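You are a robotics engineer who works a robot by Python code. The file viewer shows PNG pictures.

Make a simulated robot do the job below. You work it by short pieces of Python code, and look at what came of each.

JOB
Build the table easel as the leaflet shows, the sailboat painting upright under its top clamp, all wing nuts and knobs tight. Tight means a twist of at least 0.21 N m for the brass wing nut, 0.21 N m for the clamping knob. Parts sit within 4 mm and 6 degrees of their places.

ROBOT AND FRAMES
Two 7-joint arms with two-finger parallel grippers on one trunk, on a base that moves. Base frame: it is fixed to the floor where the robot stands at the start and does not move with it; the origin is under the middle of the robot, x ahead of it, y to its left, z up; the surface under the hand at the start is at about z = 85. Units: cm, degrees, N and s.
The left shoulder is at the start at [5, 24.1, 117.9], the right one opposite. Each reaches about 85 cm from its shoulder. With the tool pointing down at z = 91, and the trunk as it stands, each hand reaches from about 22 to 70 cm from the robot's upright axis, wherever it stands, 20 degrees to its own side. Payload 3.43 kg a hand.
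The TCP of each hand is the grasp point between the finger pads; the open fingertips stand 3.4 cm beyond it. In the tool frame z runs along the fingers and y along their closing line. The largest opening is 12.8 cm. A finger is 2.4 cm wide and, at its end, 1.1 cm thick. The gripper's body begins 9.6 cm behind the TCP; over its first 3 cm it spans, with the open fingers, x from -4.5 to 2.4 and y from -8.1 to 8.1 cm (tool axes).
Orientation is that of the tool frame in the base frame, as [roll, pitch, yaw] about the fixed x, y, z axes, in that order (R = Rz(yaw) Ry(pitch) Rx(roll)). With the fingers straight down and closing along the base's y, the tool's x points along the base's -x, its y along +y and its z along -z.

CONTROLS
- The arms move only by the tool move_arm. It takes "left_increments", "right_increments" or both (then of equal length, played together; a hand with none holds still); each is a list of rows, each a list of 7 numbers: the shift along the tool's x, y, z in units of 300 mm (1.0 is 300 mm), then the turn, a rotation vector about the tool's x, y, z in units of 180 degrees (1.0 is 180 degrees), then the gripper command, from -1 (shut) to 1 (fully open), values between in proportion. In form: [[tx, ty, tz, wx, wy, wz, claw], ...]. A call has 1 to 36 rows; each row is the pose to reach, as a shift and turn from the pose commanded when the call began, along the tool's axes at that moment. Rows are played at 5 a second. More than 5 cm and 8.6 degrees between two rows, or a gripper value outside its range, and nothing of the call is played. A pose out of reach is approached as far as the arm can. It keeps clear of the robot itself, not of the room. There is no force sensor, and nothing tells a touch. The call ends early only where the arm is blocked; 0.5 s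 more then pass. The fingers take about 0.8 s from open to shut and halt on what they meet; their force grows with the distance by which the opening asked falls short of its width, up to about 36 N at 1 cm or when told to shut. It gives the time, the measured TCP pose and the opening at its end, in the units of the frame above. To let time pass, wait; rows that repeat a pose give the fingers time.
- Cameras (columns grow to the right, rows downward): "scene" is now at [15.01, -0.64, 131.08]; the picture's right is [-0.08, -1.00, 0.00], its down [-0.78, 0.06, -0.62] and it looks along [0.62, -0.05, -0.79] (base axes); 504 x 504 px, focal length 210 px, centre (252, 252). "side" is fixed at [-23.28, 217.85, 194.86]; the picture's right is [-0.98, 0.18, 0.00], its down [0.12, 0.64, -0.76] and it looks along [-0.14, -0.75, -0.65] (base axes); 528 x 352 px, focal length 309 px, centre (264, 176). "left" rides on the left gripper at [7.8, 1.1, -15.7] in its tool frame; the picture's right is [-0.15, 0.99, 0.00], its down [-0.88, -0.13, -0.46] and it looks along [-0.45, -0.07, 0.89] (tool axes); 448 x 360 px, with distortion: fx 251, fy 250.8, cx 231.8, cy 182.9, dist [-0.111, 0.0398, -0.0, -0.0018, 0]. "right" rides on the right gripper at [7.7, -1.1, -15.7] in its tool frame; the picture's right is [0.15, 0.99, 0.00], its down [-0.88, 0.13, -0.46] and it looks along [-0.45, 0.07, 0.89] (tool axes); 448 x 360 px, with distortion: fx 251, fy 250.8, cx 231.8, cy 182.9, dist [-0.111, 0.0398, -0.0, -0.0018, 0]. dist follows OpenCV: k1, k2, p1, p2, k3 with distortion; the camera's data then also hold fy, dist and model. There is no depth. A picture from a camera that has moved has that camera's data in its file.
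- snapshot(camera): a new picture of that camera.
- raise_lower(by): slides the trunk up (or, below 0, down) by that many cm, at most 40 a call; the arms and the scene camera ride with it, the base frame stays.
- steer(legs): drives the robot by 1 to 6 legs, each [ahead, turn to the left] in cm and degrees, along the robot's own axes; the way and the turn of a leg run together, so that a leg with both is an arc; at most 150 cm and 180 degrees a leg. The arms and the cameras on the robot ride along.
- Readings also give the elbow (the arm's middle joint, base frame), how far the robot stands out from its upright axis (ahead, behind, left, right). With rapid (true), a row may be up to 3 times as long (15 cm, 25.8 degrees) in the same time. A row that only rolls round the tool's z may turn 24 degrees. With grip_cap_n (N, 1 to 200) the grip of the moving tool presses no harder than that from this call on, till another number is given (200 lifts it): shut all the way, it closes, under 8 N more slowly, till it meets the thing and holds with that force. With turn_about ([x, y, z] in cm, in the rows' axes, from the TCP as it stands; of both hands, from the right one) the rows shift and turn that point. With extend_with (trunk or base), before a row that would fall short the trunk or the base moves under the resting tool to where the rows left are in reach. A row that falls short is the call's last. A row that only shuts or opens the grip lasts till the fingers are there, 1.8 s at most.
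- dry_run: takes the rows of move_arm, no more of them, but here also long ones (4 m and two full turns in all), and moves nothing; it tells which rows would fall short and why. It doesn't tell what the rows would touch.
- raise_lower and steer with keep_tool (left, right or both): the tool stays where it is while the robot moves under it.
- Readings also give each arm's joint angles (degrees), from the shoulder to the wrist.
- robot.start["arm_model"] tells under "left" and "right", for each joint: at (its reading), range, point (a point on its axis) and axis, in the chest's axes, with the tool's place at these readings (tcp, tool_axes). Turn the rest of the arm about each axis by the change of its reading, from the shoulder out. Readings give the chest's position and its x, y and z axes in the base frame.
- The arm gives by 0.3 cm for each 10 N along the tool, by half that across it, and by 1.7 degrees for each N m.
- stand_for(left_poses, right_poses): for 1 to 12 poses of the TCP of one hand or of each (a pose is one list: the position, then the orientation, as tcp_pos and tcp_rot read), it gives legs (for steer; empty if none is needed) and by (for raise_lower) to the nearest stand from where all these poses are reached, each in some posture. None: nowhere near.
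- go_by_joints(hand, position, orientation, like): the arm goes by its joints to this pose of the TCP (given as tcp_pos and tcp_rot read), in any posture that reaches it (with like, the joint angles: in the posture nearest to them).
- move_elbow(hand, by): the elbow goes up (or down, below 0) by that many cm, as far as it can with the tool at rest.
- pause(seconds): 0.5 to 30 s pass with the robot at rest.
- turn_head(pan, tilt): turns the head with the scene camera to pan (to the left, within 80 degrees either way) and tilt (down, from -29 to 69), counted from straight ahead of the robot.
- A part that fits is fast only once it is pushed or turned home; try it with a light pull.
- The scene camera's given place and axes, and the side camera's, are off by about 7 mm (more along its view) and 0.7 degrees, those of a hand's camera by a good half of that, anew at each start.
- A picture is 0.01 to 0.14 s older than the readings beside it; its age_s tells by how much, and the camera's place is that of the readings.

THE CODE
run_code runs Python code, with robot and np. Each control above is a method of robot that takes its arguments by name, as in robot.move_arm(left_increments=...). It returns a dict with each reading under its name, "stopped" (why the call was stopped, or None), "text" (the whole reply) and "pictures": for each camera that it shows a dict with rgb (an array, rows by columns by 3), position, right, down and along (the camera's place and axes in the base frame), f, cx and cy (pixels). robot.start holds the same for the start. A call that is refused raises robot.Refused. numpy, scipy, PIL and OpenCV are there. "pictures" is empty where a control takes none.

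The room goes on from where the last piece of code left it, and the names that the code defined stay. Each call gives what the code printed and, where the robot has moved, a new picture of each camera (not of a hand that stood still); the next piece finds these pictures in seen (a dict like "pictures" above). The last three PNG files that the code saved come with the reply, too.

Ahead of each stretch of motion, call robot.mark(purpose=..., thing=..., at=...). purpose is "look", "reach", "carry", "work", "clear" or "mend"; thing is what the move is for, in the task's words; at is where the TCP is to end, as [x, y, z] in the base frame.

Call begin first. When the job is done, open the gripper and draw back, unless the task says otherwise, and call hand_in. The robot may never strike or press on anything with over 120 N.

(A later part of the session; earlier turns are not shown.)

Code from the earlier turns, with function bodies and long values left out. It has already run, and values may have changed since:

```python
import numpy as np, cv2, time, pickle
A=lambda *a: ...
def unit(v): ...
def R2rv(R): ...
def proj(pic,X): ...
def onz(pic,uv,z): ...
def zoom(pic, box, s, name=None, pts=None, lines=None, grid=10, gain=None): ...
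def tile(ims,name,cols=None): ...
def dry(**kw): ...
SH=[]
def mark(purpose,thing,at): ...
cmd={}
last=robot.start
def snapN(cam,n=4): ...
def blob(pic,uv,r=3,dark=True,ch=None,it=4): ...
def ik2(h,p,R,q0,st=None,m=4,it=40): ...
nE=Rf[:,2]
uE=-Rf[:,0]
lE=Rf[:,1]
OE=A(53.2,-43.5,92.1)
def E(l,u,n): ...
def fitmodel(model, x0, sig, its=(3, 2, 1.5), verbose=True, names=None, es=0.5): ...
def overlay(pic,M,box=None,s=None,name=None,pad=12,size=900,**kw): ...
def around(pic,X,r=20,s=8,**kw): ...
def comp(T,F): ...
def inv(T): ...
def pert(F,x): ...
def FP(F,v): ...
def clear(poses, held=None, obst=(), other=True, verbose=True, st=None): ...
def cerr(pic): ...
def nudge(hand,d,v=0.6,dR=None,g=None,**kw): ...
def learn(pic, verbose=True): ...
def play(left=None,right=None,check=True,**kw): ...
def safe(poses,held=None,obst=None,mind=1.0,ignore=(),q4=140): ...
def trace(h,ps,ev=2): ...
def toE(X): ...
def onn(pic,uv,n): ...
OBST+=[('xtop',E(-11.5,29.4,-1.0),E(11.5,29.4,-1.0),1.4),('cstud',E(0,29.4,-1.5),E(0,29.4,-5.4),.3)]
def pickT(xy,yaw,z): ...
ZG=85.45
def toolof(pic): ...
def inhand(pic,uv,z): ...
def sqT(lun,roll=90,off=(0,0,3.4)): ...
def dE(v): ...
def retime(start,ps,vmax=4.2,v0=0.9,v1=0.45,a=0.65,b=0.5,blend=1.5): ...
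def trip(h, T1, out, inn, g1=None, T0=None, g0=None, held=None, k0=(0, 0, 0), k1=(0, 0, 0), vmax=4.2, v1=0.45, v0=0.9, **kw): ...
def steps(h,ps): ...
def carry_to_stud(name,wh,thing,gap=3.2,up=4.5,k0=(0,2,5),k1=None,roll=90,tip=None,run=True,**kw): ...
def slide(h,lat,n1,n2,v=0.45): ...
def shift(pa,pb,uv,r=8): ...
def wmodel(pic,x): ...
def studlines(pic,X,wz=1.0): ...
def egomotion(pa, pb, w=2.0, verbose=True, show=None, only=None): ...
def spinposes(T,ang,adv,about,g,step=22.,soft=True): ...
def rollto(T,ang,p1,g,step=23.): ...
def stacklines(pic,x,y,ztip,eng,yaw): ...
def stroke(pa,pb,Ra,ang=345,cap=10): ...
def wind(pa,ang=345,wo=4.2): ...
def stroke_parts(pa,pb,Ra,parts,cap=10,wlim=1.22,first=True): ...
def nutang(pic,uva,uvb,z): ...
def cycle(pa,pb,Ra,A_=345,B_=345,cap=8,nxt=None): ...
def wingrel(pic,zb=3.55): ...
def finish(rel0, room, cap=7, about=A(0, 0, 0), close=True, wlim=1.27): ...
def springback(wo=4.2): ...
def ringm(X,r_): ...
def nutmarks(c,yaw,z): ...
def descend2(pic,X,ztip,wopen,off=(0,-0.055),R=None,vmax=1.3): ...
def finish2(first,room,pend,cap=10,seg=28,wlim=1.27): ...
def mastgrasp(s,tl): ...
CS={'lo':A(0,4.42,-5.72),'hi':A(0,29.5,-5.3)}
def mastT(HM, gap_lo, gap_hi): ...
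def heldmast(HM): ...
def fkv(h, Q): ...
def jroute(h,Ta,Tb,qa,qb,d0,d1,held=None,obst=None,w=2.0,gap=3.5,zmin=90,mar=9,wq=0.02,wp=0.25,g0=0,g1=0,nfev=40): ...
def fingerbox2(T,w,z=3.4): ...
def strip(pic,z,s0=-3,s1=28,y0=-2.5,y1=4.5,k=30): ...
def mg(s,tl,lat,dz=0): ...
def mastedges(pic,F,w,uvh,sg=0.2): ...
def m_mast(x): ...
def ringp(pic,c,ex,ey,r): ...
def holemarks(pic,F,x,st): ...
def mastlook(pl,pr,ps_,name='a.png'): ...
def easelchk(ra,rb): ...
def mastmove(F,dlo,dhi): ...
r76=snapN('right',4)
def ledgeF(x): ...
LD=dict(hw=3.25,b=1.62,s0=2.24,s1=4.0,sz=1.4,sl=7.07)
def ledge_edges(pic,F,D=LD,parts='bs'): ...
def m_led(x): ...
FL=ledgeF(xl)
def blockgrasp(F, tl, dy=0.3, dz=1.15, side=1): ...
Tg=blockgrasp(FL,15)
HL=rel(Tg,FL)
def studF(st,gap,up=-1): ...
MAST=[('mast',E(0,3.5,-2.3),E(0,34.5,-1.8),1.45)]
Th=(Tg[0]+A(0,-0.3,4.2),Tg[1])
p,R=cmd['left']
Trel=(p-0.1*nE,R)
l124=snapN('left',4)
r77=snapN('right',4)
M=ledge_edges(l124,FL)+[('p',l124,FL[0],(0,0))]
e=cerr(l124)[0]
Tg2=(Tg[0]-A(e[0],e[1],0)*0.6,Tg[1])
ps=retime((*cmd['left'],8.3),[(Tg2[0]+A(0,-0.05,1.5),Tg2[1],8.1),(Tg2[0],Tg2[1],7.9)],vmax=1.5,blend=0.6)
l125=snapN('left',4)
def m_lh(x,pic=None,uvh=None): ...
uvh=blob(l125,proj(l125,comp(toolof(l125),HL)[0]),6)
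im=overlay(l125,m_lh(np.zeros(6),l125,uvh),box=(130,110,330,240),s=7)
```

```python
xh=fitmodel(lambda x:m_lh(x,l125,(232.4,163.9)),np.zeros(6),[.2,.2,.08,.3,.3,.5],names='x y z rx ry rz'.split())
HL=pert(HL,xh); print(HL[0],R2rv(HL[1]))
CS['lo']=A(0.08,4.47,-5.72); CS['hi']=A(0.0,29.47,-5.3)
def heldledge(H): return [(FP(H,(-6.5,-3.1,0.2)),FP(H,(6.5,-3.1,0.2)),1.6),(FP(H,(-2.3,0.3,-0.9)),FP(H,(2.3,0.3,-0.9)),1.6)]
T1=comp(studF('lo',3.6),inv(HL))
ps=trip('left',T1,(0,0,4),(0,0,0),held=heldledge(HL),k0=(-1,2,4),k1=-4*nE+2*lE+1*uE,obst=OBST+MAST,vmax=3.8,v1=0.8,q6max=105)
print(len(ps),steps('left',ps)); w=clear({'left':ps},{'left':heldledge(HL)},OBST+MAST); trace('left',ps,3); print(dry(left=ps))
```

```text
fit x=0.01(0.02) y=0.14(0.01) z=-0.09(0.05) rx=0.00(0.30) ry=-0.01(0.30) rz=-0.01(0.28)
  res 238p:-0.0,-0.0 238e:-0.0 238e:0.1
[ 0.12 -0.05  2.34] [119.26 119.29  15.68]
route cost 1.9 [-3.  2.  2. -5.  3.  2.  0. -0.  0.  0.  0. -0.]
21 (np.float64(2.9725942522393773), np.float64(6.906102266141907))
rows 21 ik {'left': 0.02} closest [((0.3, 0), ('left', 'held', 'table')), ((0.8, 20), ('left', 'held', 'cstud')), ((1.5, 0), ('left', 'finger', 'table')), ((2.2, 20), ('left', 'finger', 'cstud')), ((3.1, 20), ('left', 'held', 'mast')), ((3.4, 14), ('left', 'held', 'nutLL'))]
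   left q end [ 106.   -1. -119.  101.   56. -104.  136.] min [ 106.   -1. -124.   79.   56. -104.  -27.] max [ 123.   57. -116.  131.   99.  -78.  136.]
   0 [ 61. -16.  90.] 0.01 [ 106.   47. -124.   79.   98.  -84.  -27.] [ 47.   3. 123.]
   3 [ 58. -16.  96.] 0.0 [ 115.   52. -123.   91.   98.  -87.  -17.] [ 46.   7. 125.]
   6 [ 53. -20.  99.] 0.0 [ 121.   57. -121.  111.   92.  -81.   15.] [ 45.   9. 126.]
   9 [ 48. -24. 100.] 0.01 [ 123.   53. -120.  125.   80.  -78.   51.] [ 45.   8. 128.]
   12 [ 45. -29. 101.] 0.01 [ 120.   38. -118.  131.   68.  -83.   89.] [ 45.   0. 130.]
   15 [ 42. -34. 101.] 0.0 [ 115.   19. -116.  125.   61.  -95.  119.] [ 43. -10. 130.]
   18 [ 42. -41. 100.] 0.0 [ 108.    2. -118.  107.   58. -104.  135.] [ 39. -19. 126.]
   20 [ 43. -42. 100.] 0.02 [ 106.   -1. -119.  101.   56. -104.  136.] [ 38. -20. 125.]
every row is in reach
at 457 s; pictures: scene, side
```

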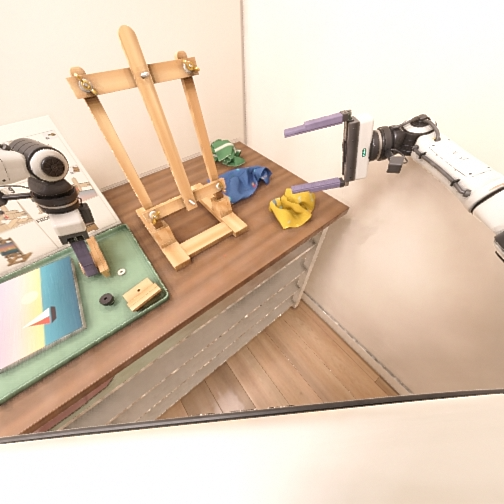

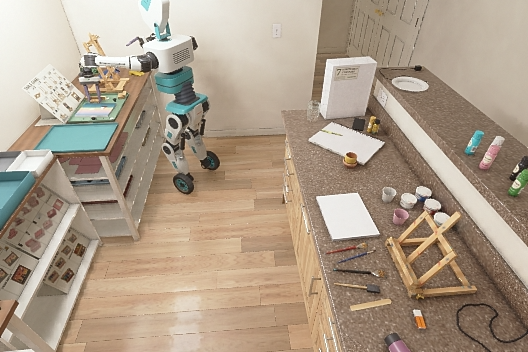

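```python
T1=comp(studF('lo',1.75),inv(HL))
ps=trip('left',T1,(0,0,4),-2.0*nE,held=heldledge(HL),k0=(-1,2,4),k1=-3*nE+1.5*lE+1*uE,obst=OBST+MAST,vmax=3.8,v1=0.5,q6max=105)
print(len(ps),steps('left',ps)); safe({'left':ps[2:-4]},{'left':heldledge(HL)},OBST+MAST,1.0)
mark('carry','ledge',T1[0]); play(left=ps)
l126=snapN('left',4); r78=snapN('right',4); learn(l126)
def partlook(pl,H,st,pr=None,r=12,s=24,box2=(150,100,320,240)):
    F=comp(toolof(pl),H); print('hole in E',toE(F[0]),'rot',R2rv(studF(st,0,np.sign(F[1][:,1]@uE))[1].T@F[1]),'err',cerr(pl))
    c=proj(pl,F[0]); box=(c[0]-r,c[1]-r,c[0]+r,c[1]+r); X=E(*CS[st])
    L=[ringp(pl,F[0],F[1][:,0],F[1][:,1],.36),ringp(pl,FP(F,(0,0,-1)),F[1][:,0],F[1][:,1],.36),ringp(pl,X,lE,uE,.2)]
    ims=[zoom(pl,box,s,grid=5),zoom(pl,box,s,grid=5,lines=L)]
    if pr is not None:
        c=proj(pr,X); ims.append(zoom(pr,(c[0]-36,c[1]-36,c[0]+36,c[1]+36),8,grid=10))
    tile(ims,'a.png',3); time.sleep(0.3); return F
F=partlook(l126,HL,'lo',r78)
tile([zoom(l126,(0,0,448,270),4,grid=20)],'b.png'); time.sleep(0.3)
```

```text
route cost 2.6 [-4.  2.  2. -7.  3.  3.  0.  0. -0. -0.  0. -0.]
23 (np.float64(2.9795392109445924), np.float64(6.8599380507329455))
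rows 17 ik {'left': 0.01} closest [((2.1, 16), ('left', 'held', 'cstud')), ((3.3, 16), ('left', 'finger', 'cstud')), ((3.4, 12), ('left', 'held', 'nutLL')), ((4.1, 0), ('left', 'held', 'table')), ((4.3, 8), ('left', 'held', 'xlow')), ((4.4, 16), ('left', 'held', 'mast'))]
   left q end [ 108.    1. -118.  106.   58. -104.  135.] min [ 108.    1. -123.   82.   58. -104.  -27.] max [ 123.   56. -116.  130.   99.  -78.  135.]
t 462.5 stopped None base [-2.79, -14.76, -40.1] chest z 118.15
  left [ 44.65 -42.63  99.21] [-179.8, 62.6, 173.9] w 6.32 q [105.4, 1.3, -120.3, 99.9, 53.8, -101.1, 134.3] err(tool) [-0.06  0.05  0.07] [0.24 0.4  0.04]
shots [('left', 239)]
shots [('right', 240)]
learn [ 0.    0.    0.02 -0.01  0.02 -0.  ] err now [0.17 0.07 0.07] [0.1  0.3  0.06]
hole in E [ 0.17  4.58 -7.33] rot [ 0.32  0.12 -0.02] err (array([0.17, 0.07, 0.07]), array([0.1 , 0.3 , 0.06]))
at 462 s; pictures: scene, left, side, a.png, b.png
```

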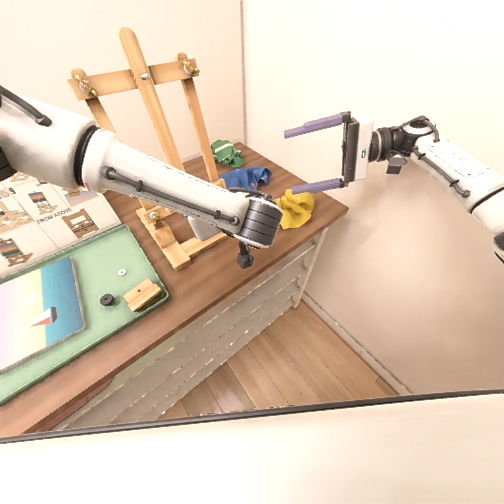

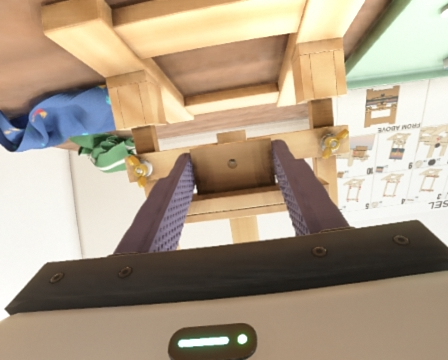

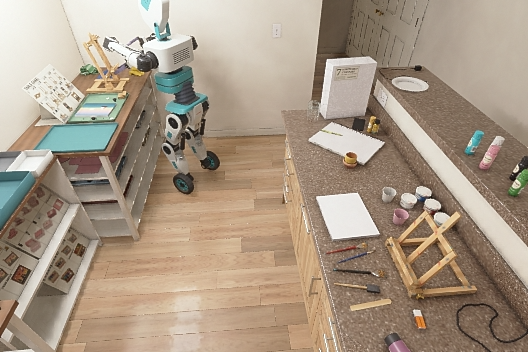

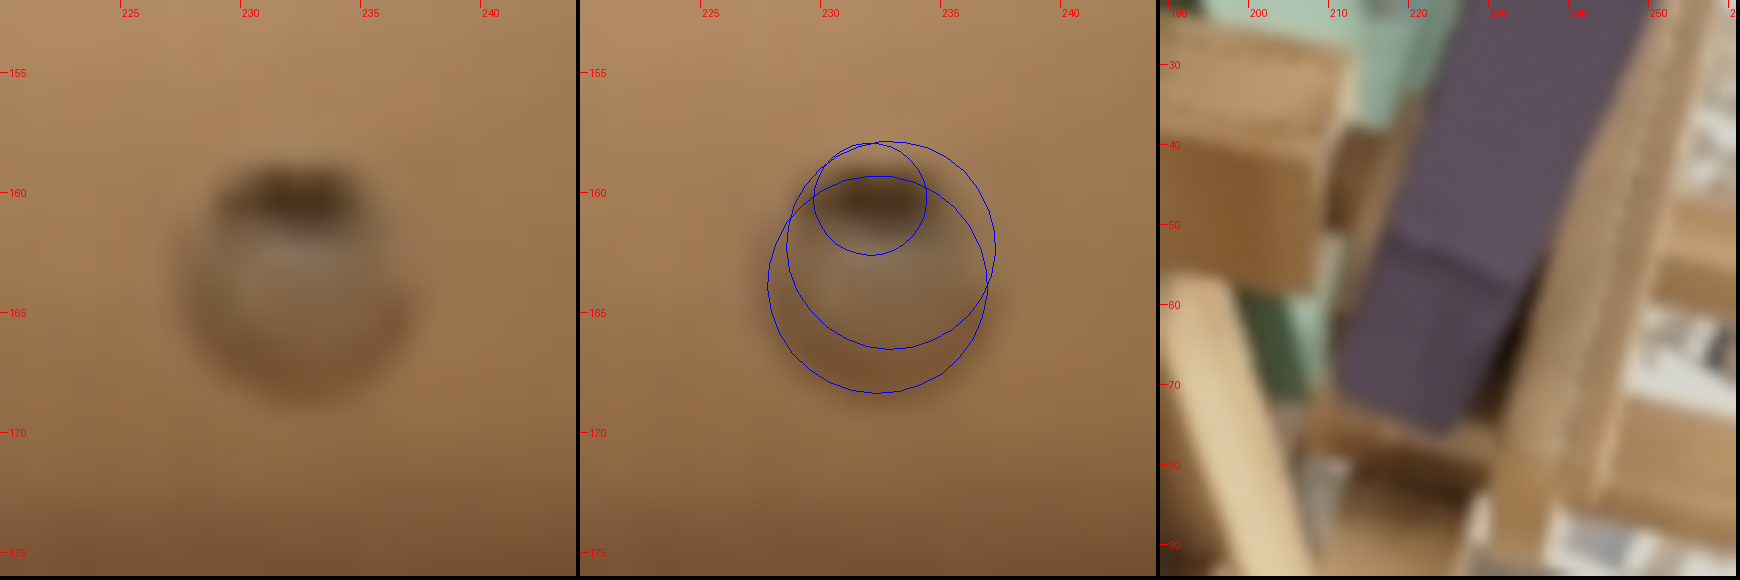

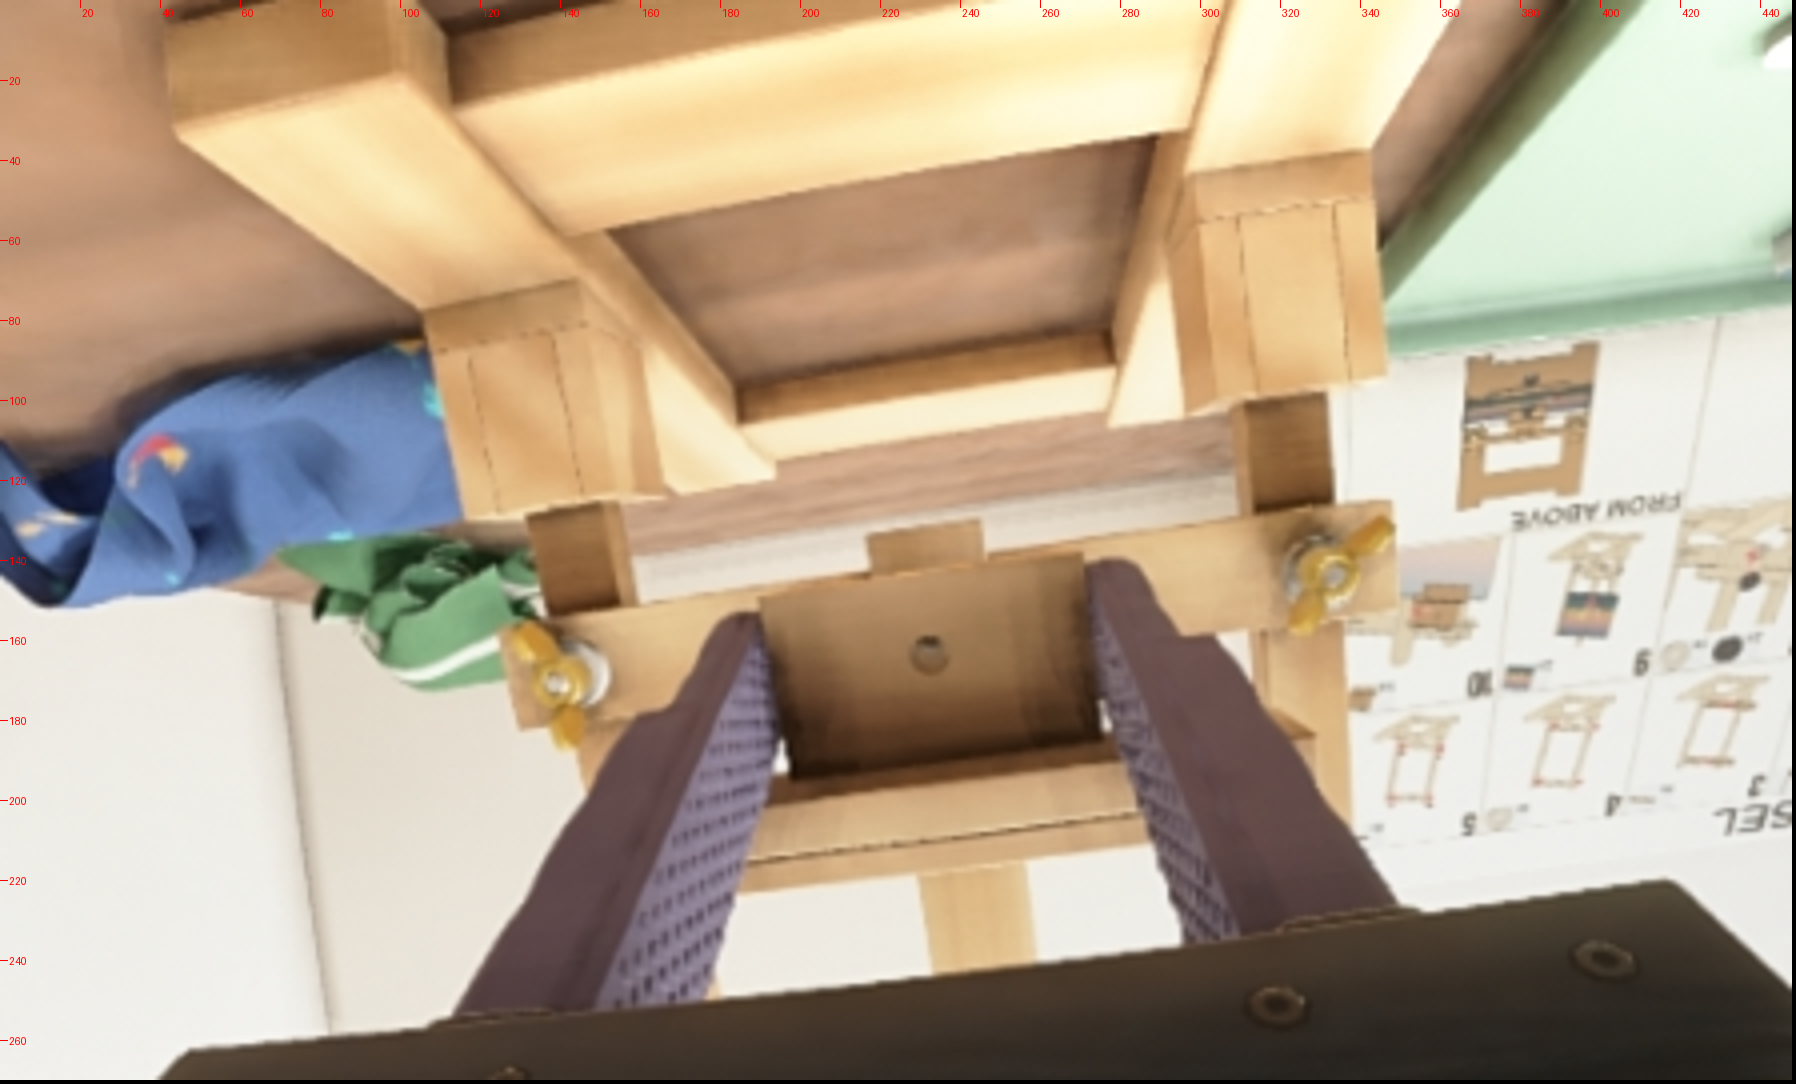

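```python
for a_,b2 in (((216.8,133.5),(245.5,129.7)),((229.7,218.5),(256.5,215.5)),((233,243),(259,241))):
    u1,u2=onn(l126,a_,-2.7),onn(l126,b2,-2.7); print((u1+u2)/2,u2[0]-u1[0])
S_=onn(l126,(232.3,159.4),-5.72); print('stud',S_)
d=S_-toE(F[0]); print(d)
mark('carry','ledge',cmd['left'][0]+1.5*nE)
play(left=slide('left',(d[0],d[1]+0.03),0.35,1.45,v=0.4))
l127=snapN('left',4); r79=snapN('right',4); x=egomotion(l126,l127,6.3)
F=partlook(l127,HL,'lo',r79)
```

```text
[ 0.18  2.07 -2.7 ] 2.758073548020325
[ 0.15 10.67 -2.7 ] 2.7448232516316837
[ 0.08 13.45 -2.7 ] 2.7189258374856813
stud [ 0.11  4.4  -5.72]
[-0.06 -0.18  1.61]
t 464.0 stopped None base [-2.79, -14.76, -40.1] chest z 118.15
  left [ 45.97 -42.86  98.79] [-179.8, 62.7, 173.9] w 6.32 q [104.7, 2.1, -121.3, 98.4, 52.5, -99.4, 133.3] err(tool) [-0.05  0.02  0.02] [0.23 0.28 0.05]
shots [('left', 241)]
shots [('right', 242)]
ego [-0.15 -0.09  1.42 -0.05 -0.06  0.02] sd [0.01 0.01 0.01 0.01 0.02 0.01] n 150 med 0.12 readings [-0.17 -0.15  1.36  0.07 -0.1   0.13]
hole in E [ 0.01  4.39 -5.97] rot [ 0.22  0.22 -0.12] err (array([ 0.06, -0.01,  0.05]), array([0.17, 0.2 , 0.18]))
at 464 s; pictures: scene, left, side, a.png
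```

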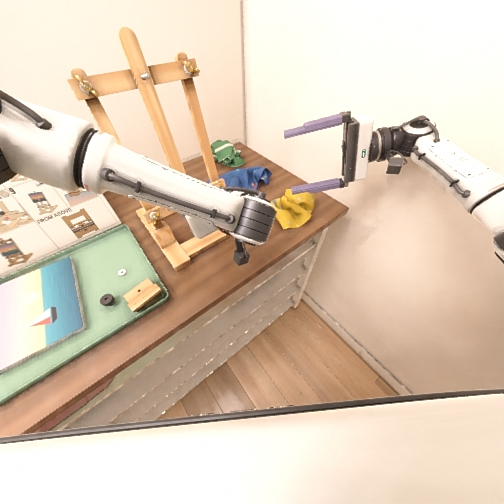

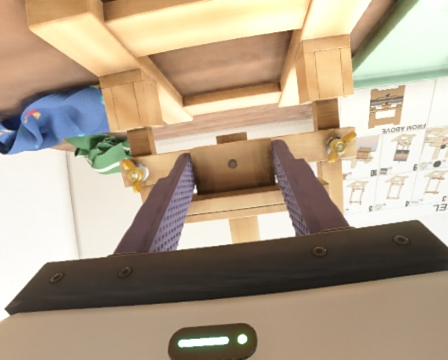

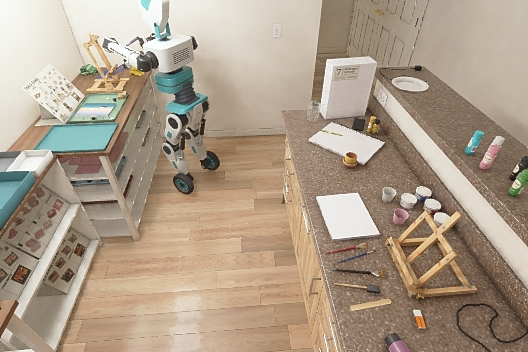

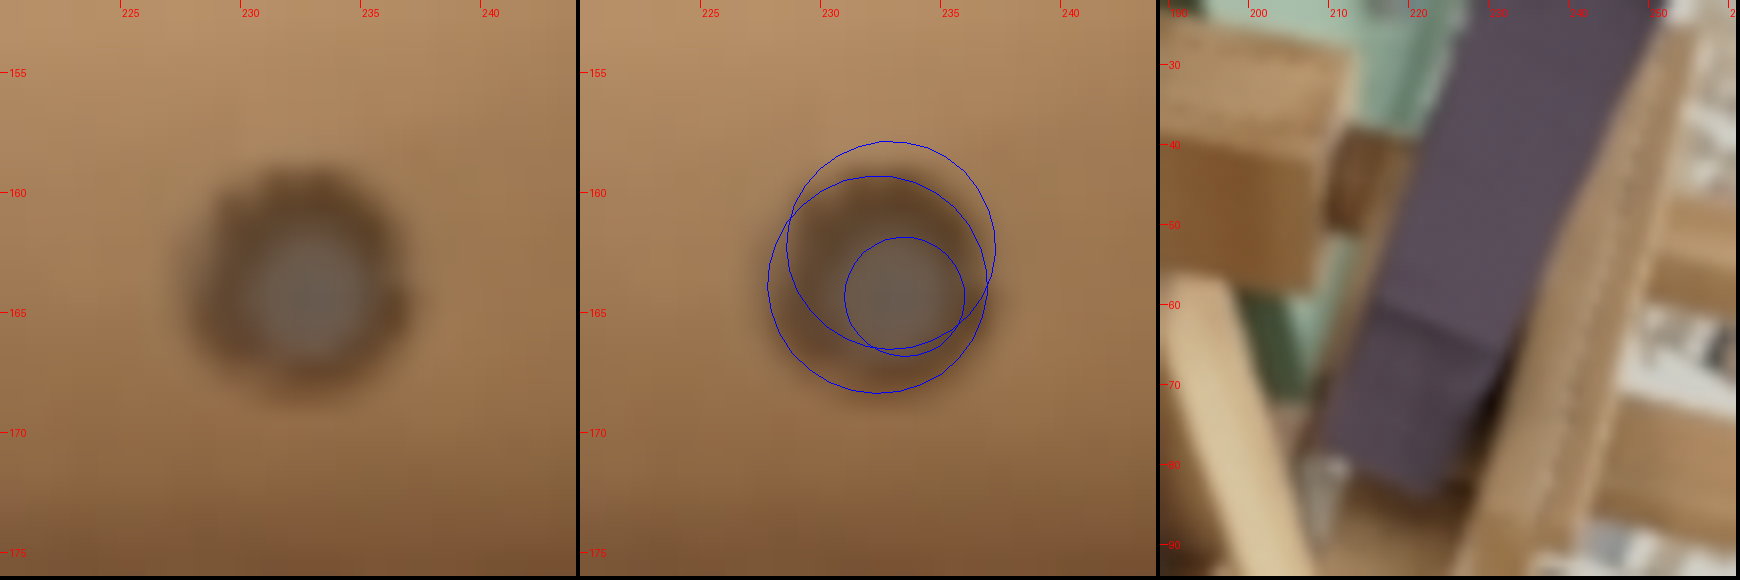

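```python
mark('work','ledge',cmd['left'][0]+2.3*nE)
nudge('left',dE(A(0.03,0.02,1.62)),v=0.5)
l128=snapN('left',4); x=egomotion(l127,l128,6.3); adv=toE(OE+toolof(l127)[1]@x[:3]); print('advance',adv)
if adv[2]>1.5:
    nudge('left',dE(A(0,0,0.6)),v=0.3)
    l129=snapN('left',4); x=egomotion(l128,l129,6.3); print('advance',toE(OE+toolof(l128)[1]@x[:3]))
else: l129=l128
r80=snapN('right',4)
F=partlook(l129,HL,'lo',r80); print('TR',shift(r79,r80,(370,156),8),'LR',shift(r79,r80,(210,119),8))
```

```text
t 465.3 stopped None base [-2.79, -14.76, -40.1] chest z 118.15
  left [ 47.51 -43.03  98.48] [-179.8, 62.6, 173.9] w 6.32 q [104.4, 3.5, -122.0, 97.2, 51.2, -97.5, 131.9] err(tool) [-0.04 -0.02 -0.02] [0.23 0.38 0.05]
shots [('left', 243)]
ego [-0.45  0.08  1.59 -0.05  0.08 -0.01] sd [0.01 0.01 0.01 0.01 0.02 0.01] n 149 med 0.15 readings [-0.33  0.06  1.63  0.08  0.07 -0.11]
advance [0.07 0.02 1.66]
t 466.3 stopped None base [-2.8, -14.76, -40.1] chest z 118.15
  left [ 47.8  -43.11  98.3 ] [-179.8, 62.7, 173.8] w 6.32 q [104.5, 3.6, -122.6, 96.6, 51.3, -96.5, 131.7] err(tool) [ 0.14 -0.07 -0.25] [0.32 0.28 0.09]
shots [('left', 244)]
ego [-0.11 -0.03  0.41 -0.    0.02  0.01] sd [0.   0.   0.01 0.01 0.01 0.01] n 150 med 0.10 readings [-0.21 -0.02  0.33 -0.07  0.04  0.13]
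advance [-0.03 -0.    0.43]
shots [('right', 245)]
hole in E [ 0.05  4.39 -3.94] rot [ 0.34  0.24 -0.15] err (array([-0.12,  0.02,  0.07]), array([0.19, 0.32, 0.21]))
TR [-0.25  0.1 ] LR [ 0.11 -0.95]
at 466 s; pictures: scene, left, side, a.png
```

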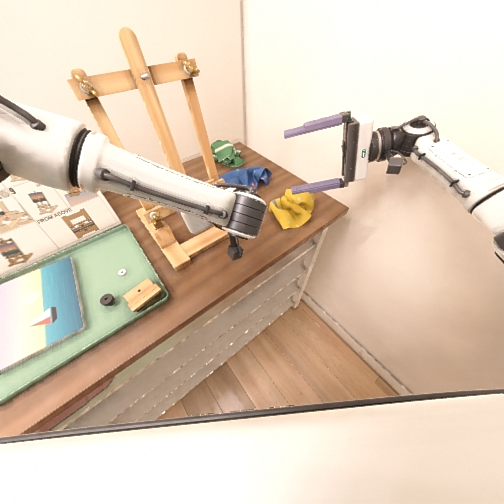

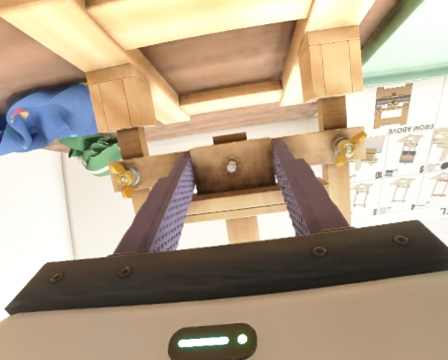

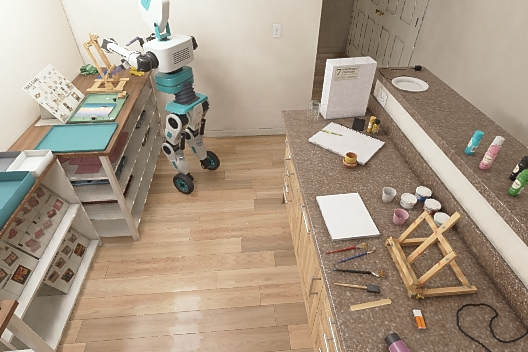

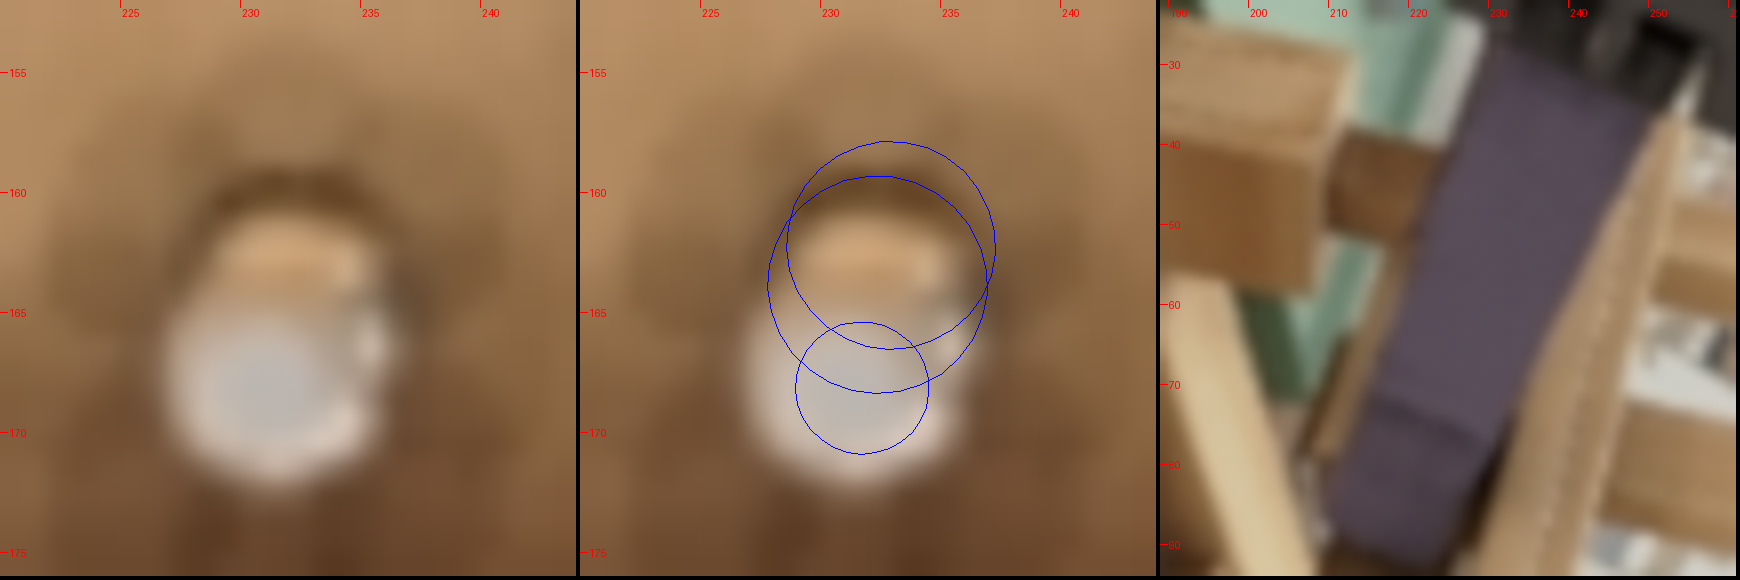

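```python
def seeing(X,maxd=35,cams=('left',)):
    out=[]
    for p_ in SH:
        if p_['cam'] in cams:
            uv=proj(p_,X); d=(X-p_['position'])
            if d@p_['along']>0 and 15<uv[0]<433 and 12<uv[1]<240 and np.linalg.norm(d)<maxd and d@p_['along']/np.linalg.norm(d)>0.6: out.append((p_['id'],uv.round(0),round(np.linalg.norm(d)),unit(d).round(2)))
    return out
k2=A(46.88,-15.16,87.76); k1=A(56.13,11.81,87.76)
V=seeing(k2,32)
for v in V: print(v)
V1=seeing(k1,32); print([v[0] for v in V1])
ims=[around(SH[v[0]],k2-A(0,0,1),r=34,s=5,pts=proj(SH[v[0]],k2[None]),grid=10) for v in V][:20]
tile(ims,'a.png',5); time.sleep(0.3)
```

```text
(81, array([49., 84.]), 27, array([-0.59,  0.09, -0.8 ]))
(94, array([ 15., 144.]), 24, array([-0.71, -0.04, -0.7 ]))
(122, array([167., 221.]), 26, array([ 0.48, -0.39, -0.79]))
(134, array([221.,  94.]), 17, array([-0.02, -0.13, -0.99]))
(161, array([ 92., 100.]), 20, array([-0.49,  0.14, -0.86]))
(235, array([ 96., 184.]), 28, array([-0.56, -0.06, -0.83]))
(238, array([ 69., 198.]), 25, array([-0.63, -0.08, -0.77]))
[51, 179, 180, 195, 196]
at 466 s; pictures: a.png
```

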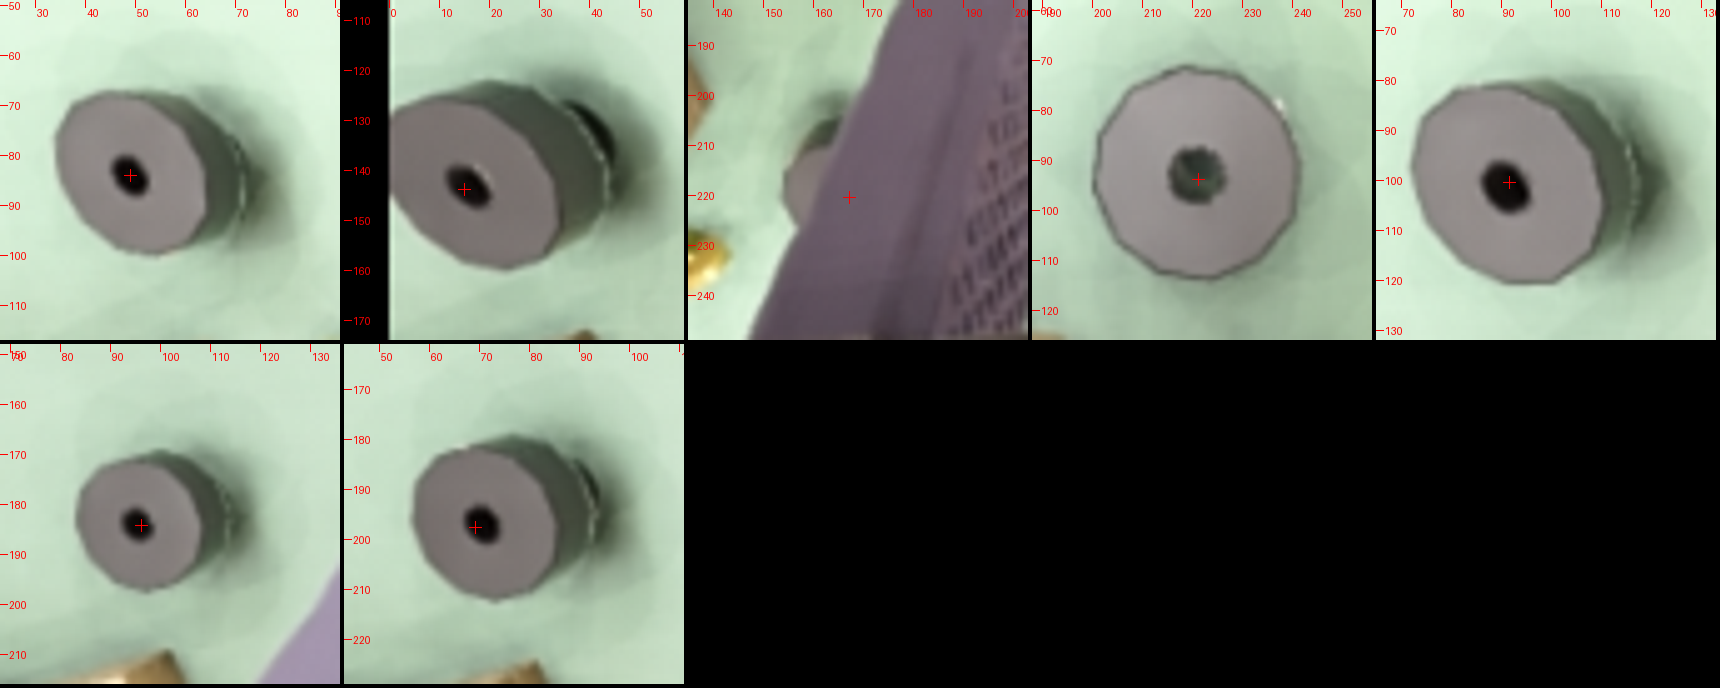

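```python
LEDGE=[('shelf',E(-6.3,7.6,-4.3),E(6.3,7.6,-4.3),1.3)]
OBST[:]=[o for o in OBST if o[0] not in('mast','shelf')]+MAST+LEDGE
w3=A(53.17,-20.65,ZG+0.45)
print(onz(SH[81],blob(SH[81],proj(SH[81],w3),3),w3[2]),onz(SH[134],(290,156),w3[2]) ,onz(l124,(174.3,216),w3[2]))
q=A(last['left_joint angles'])
for yaw in(-45,-25,-6,15,35):
    T=pickT(w3,yaw,ZG+0.02); print(yaw,T[1][:,0].round(2),ik2('left',T[0],T[1],q,m=8,it=150))
T=sqT(CS['lo']+A(0,0,-2),0,(0,-0.055,3.18)); print(ik2('left',T[0],T[1],q,m=6,it=150))
T=sqT(CS['lo']+A(0,0,1.6),0,(0,-0.055,3.18)); print(ik2('left',T[0],T[1],q,m=6,it=150))
```

```text
[ 53.15 -20.61  85.9 ] [ 53.06 -19.28  85.9 ] [ 53.16 -20.63  85.9 ]
-45 [-0.71  0.71  0.  ] (array([ 113.75,   50.65, -133.49,   99.13,  102.1 ,  -63.94,   34.8 ]), 0.0, array([ 46.43,   5.72, 125.28]))
-25 [-0.91  0.42  0.  ] (array([ 108.88,   53.19, -126.18,   99.16,   98.44,  -67.92,   55.58]), 0.02, array([ 46.64,   6.58, 123.48]))
-6 [-0.99  0.1   0.  ] (array([ 104.53,   54.83, -119.99,   99.14,   95.72,  -71.02,   75.01]), 0.01, array([ 46.75,   7.13, 122.04]))
15 [-0.97 -0.26  0.  ] (array([ 100.06,   56.11, -113.79,   99.13,   93.25,  -73.94,   96.25]), 0.01, array([ 46.79,   7.58, 120.66]))
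35 [-0.82 -0.57  0.  ] (array([  96.22,   56.94, -108.58,   99.13,   91.29,  -76.27,  116.35]), 0.01, array([ 46.8 ,   7.88, 119.54]))
(array([ 103.49,   -9.74, -130.64,   97.26,   50.42, -109.  ,  144.72]), 0.0, array([ 35.17, -23.69, 123.97]))
(array([ 100.66,   -5.03, -130.64,   94.48,   44.02, -106.59,  140.6 ]), 0.0, array([ 37.31, -22.21, 122.58]))
at 466 s; pictures: none, as the robot has not moved
```

```python
w3=A(53.16,-20.63,ZG+0.45)
Tg=pickT(w3,10,ZG+0.02); Th=(Tg[0]+A(0,0,3.2),Tg[1]); p,R=cmd['left']; Trel=(p-0.17*nE,R)
ps=trip('left',Th,-3.6*nE,(0,0,0),g1=2.9,T0=Trel,g0=7.8,k0=-3*nE+3*lE+1*uE,k1=(0,0,6),v1=0.8,q6max=105)
print(len(ps),steps('left',ps)); w=clear({'left':ps},None,OBST); print(dry(left=ps))
safe({'left':ps[3:]},None,None,1.2)
mark('clear','ledge',Trel[0]-3.6*nE)
play(left=[(Trel[0],Trel[1],0),(Trel[0],Trel[1],7.8)],check=False,show=False)
mark('reach','washer',Th[0]); play(left=ps)
l130=snapN('left',4); r81=snapN('right',4); s26=snapN('scene',4); learn(l130)
uv=blob(l130,proj(l130,w3),3); X=onz(l130,uv,w3[2]); print(uv,X)
tile([around(l130,w3,r=50,s=8,grid=10),zoom(r81,(160,10,320,130),6,grid=10)],'a.png',2); time.sleep(0.3)
```

```text
route cost 9.1 [-11.  -4.   2.  -6.   4.  -1.   3.   1.   1.   0.   1.   1.]
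14 (np.float64(3.8893467913458992), np.float64(7.583672625951131))
rows 14 ik {'left': 0.01} closest [((0.6, 0), ('left', 'finger', 'shelf')), ((0.9, 0), ('left', 'finger', 'xlow')), ((2.2, 0), ('left', 'finger', 'nutLL')), ((2.4, 0), ('left', 'finger', 'mast')), ((2.4, 0), ('left', 'finger', 'nutLR')), ((2.8, 0), ('left', 'finger', 'cstud'))]
   left q end [  99.   58. -107.  100.   93.  -80.   91.] min [  99.    2. -122.   97.   52. -103.   91.] max [ 109.   58. -105.  123.   94.  -80.  137.]
every row is in reach
rows 11 ik {'left': 0.01} closest [((3.2, 10), ('left', 'finger', 'table')), ((3.8, 0), ('left', 'finger', 'cstud')), ((4.8, 0), ('left', 'finger', 'shelf')), ((4.8, 4), ('left', 'finger', 'nutLL')), ((5.5, 7), ('left', 'body', 'uprL')), ((5.7, 6), ('left', 'finger', 'xlow'))]
   left q end [ 100.   58. -107.  100.   94.  -80.   91.] min [ 100.    7. -115.  100.   60. -103.   91.] max [ 109.   58. -106.  123.   94.  -80.  137.]
t 470.4 stopped None base [-2.79, -14.76, -40.1] chest z 117.77
  left [ 53.03 -20.53  92.1 ] [179.8, 0.1, -170.0] w 2.91 q [100.0, 57.6, -107.1, 100.4, 93.6, -80.8, 91.6] err(tool) [ 0.11  0.12 -0.03] [-0.2 -0.1 -0. ]
shots [('left', 246)]
shots [('right', 247)]
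shots [('scene', 248)]
learn [-0.01  0.01 -0.    0.02  0.01 -0.  ] err now [-0.04  0.15  0.1 ] [-0.14 -0.11  0.08]
[231.35 149.64] [ 53.22 -20.63  85.9 ]
at 470 s; pictures: scene, left, side, a.png
```

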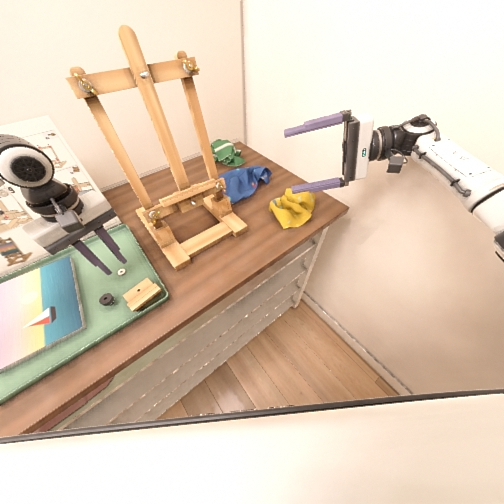

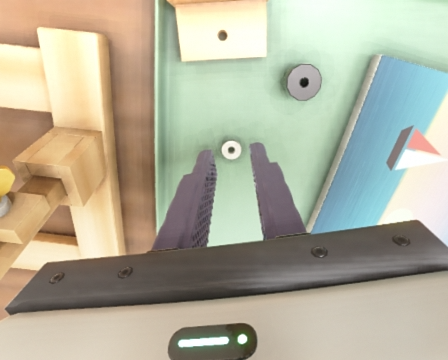

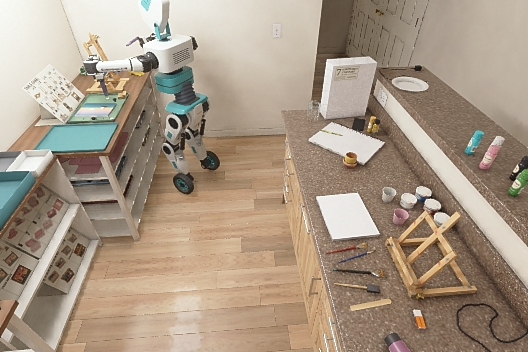

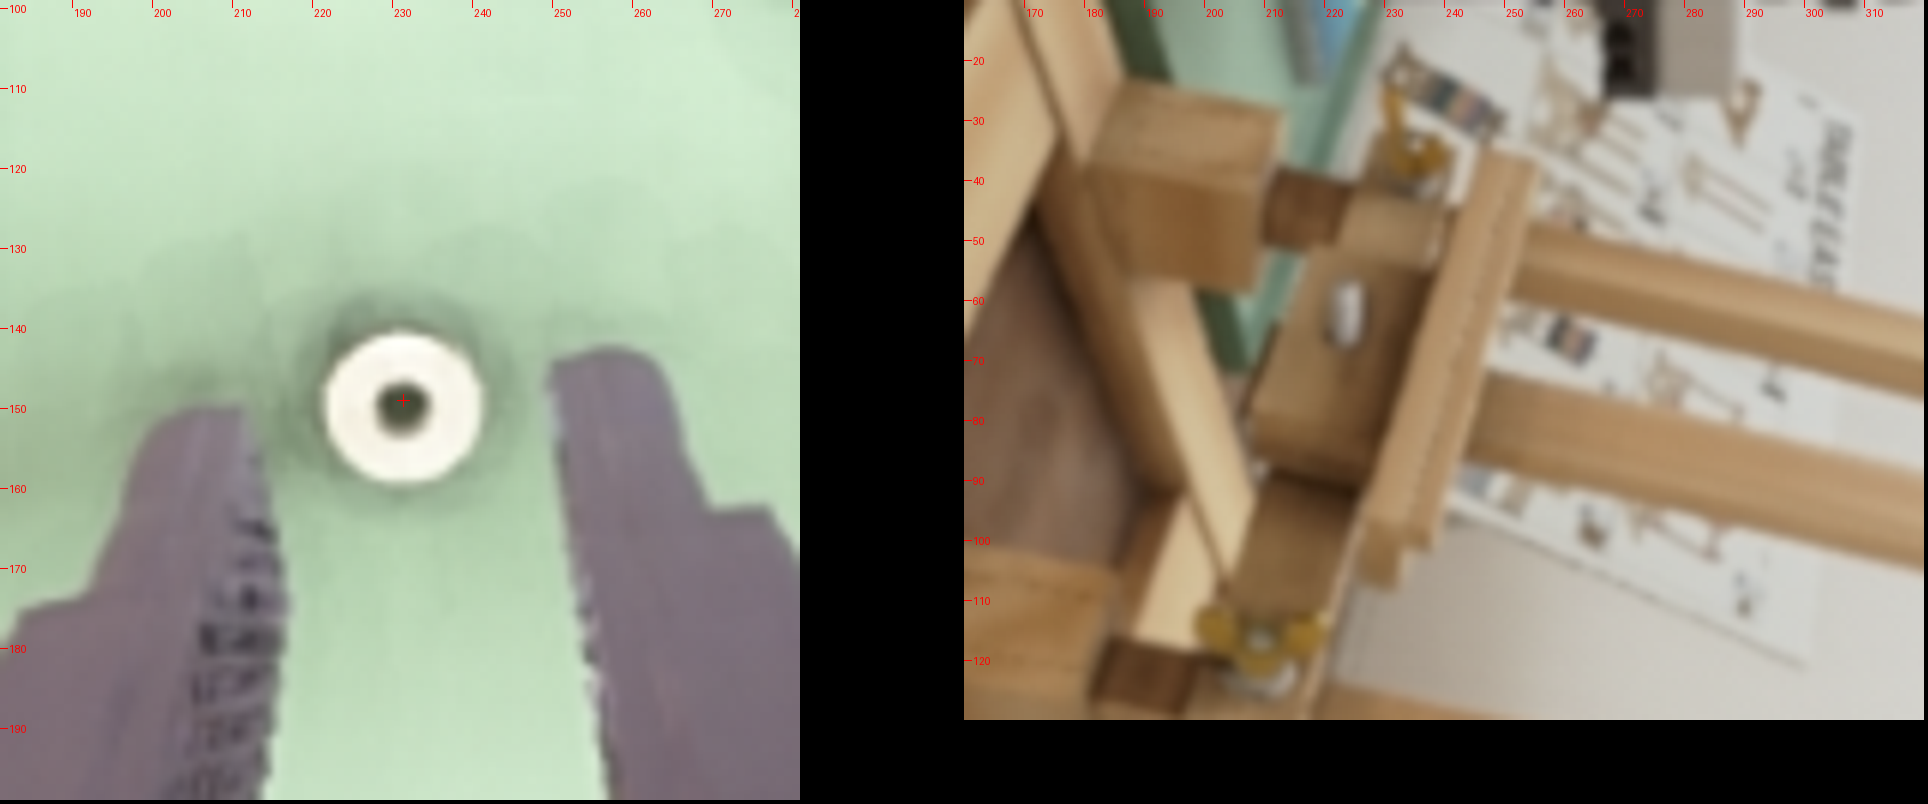

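```python
Tg,ps=descend2(l130,X,ZG+0.02,2.9)
mark('reach','washer',Tg); play(left=ps,grip_cap_n=200)
l131=snapN('left',4)
uv=blob(l131,(232.7,161.5),4); wh=inhand(l131,uv,3.18); print(uv,wh)
tile([zoom(l131,(212,141,252,181),16,grid=5),zoom(l131,(212,141,252,181),16,grid=5,lines=wmodel(l131,[*wh,0]))],'a.png',2); time.sleep(0.3)
```

```text
t 472.2 stopped None base [-2.79, -14.76, -40.1] chest z 117.77
  left [ 53.18 -20.8   88.87] [179.7, 0.1, -170.0] w 1.56 q [96.1, 56.5, -107.9, 98.9, 91.3, -77.2, 91.6] err(tool) [ 0.08 -0.06 -0.  ] [-0.28 -0.11 -0.  ]
shots [('left', 249)]
[232.99 162.03] [-0.07 -0.03  3.18]
at 472 s; pictures: scene, left, side, a.png
```

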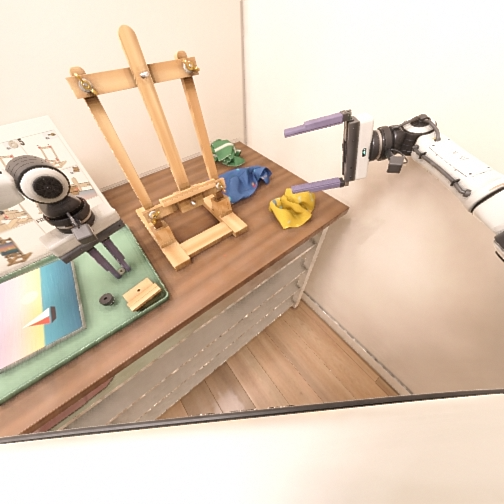

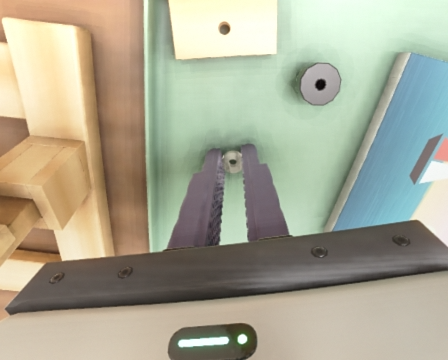

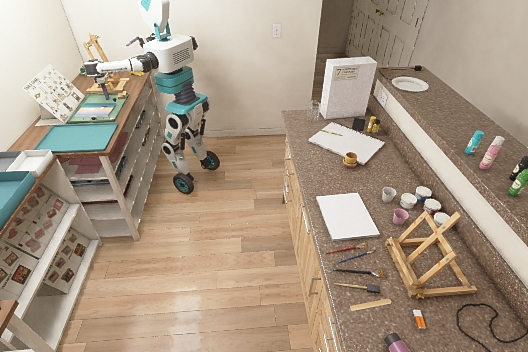

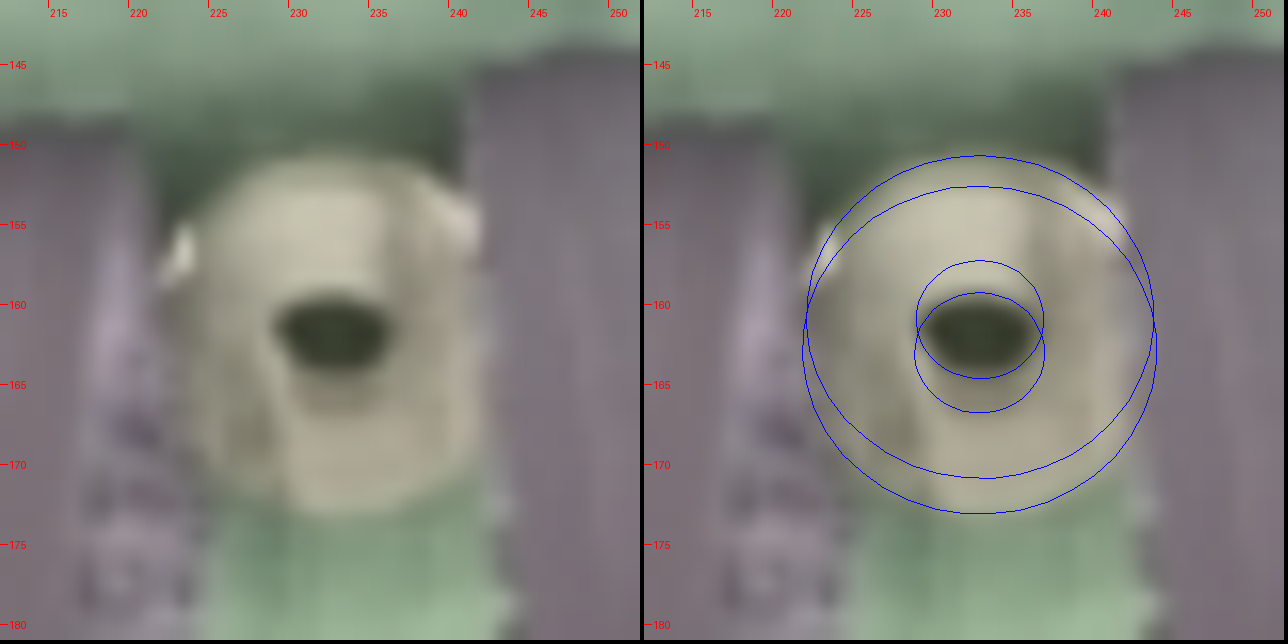

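```python
CS['lo']=A(0.09,4.42,-5.72)
ps=carry_to_stud('lo',wh,'washer',gap=3.2,roll=0,tip=CS['lo'],k0=(-1,0,5),q6max=108)
l132=snapN('left',4); r82=snapN('right',4); learn(l132)
X=E(*CS['lo']); c=proj(l132,X)
L=studlines(l132,X)[:2]+wmodel(l132,[*wh,0])
c2=proj(r82,X)
tile([zoom(l132,(208,128,258,178),12,grid=5),zoom(l132,(208,128,258,178),12,grid=5,lines=L),zoom(r82,(c2[0]-36,c2[1]-46,c2[0]+36,c2[1]+26),8,grid=10,pts=[c2,proj(r82,FP(toolof(l132),wh))])],'a.png',3); time.sleep(0.3)
```

```text
route cost 0.7 [-2.  1.  0. -1.  0.  0. -0.  0.  0.  0.  2.  0.]
17 (np.float64(3.4467384094006017), np.float64(6.834222613884614))
rows 17 ik {'left': 0.02} closest [((0.9, 0), ('left', 'finger', 'table')), ((2.6, 16), ('left', 'finger', 'cstud')), ((3.5, 8), ('left', 'finger', 'nutLL')), ((3.8, 16), ('left', 'finger', 'shelf')), ((4.2, 0), ('left', 'body', 'xlow')), ((4.6, 6), ('left', 'finger', 'xlow'))]
   left q end [ 103.  -10. -128.   98.   50. -112.  144.] min [  97.  -10. -128.   98.   50. -113.   91.] max [ 110.   58. -105.  122.   95.  -78.  145.]
rows 15 ik {'left': 0.02} closest [((2.6, 14), ('left', 'finger', 'cstud')), ((3.5, 6), ('left', 'finger', 'nutLL')), ((3.8, 14), ('left', 'finger', 'shelf')), ((4.6, 4), ('left', 'finger', 'xlow')), ((4.7, 0), ('left', 'finger', 'table')), ((4.7, 6), ('left', 'finger', 'stud'))]
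   left q end [ 103.  -10. -128.   98.   50. -112.  144.] min [ 101.  -10. -128.   98.   50. -113.   91.] max [ 110.   58. -105.  122.   95.  -83.  145.]
t 476.1 stopped None base [-2.79, -14.76, -40.1] chest z 117.64
  left [ 41.95 -42.56  98.86] [-179.6, 78.1, 174.4] w 1.56 q [103.6, -10.5, -129.0, 97.9, 51.1, -111.0, 144.7] err(tool) [ 0.02 -0.16 -0.07] [-0.03 -0.1  -0.09]
shots [('left', 250)]
shots [('right', 251)]
learn [ 0.02 -0.01  0.02 -0.02  0.01  0.01] err now [ 0.09 -0.06  0.08] [-0.1   0.03 -0.03]
at 476 s; pictures: scene, left, side, a.png
```

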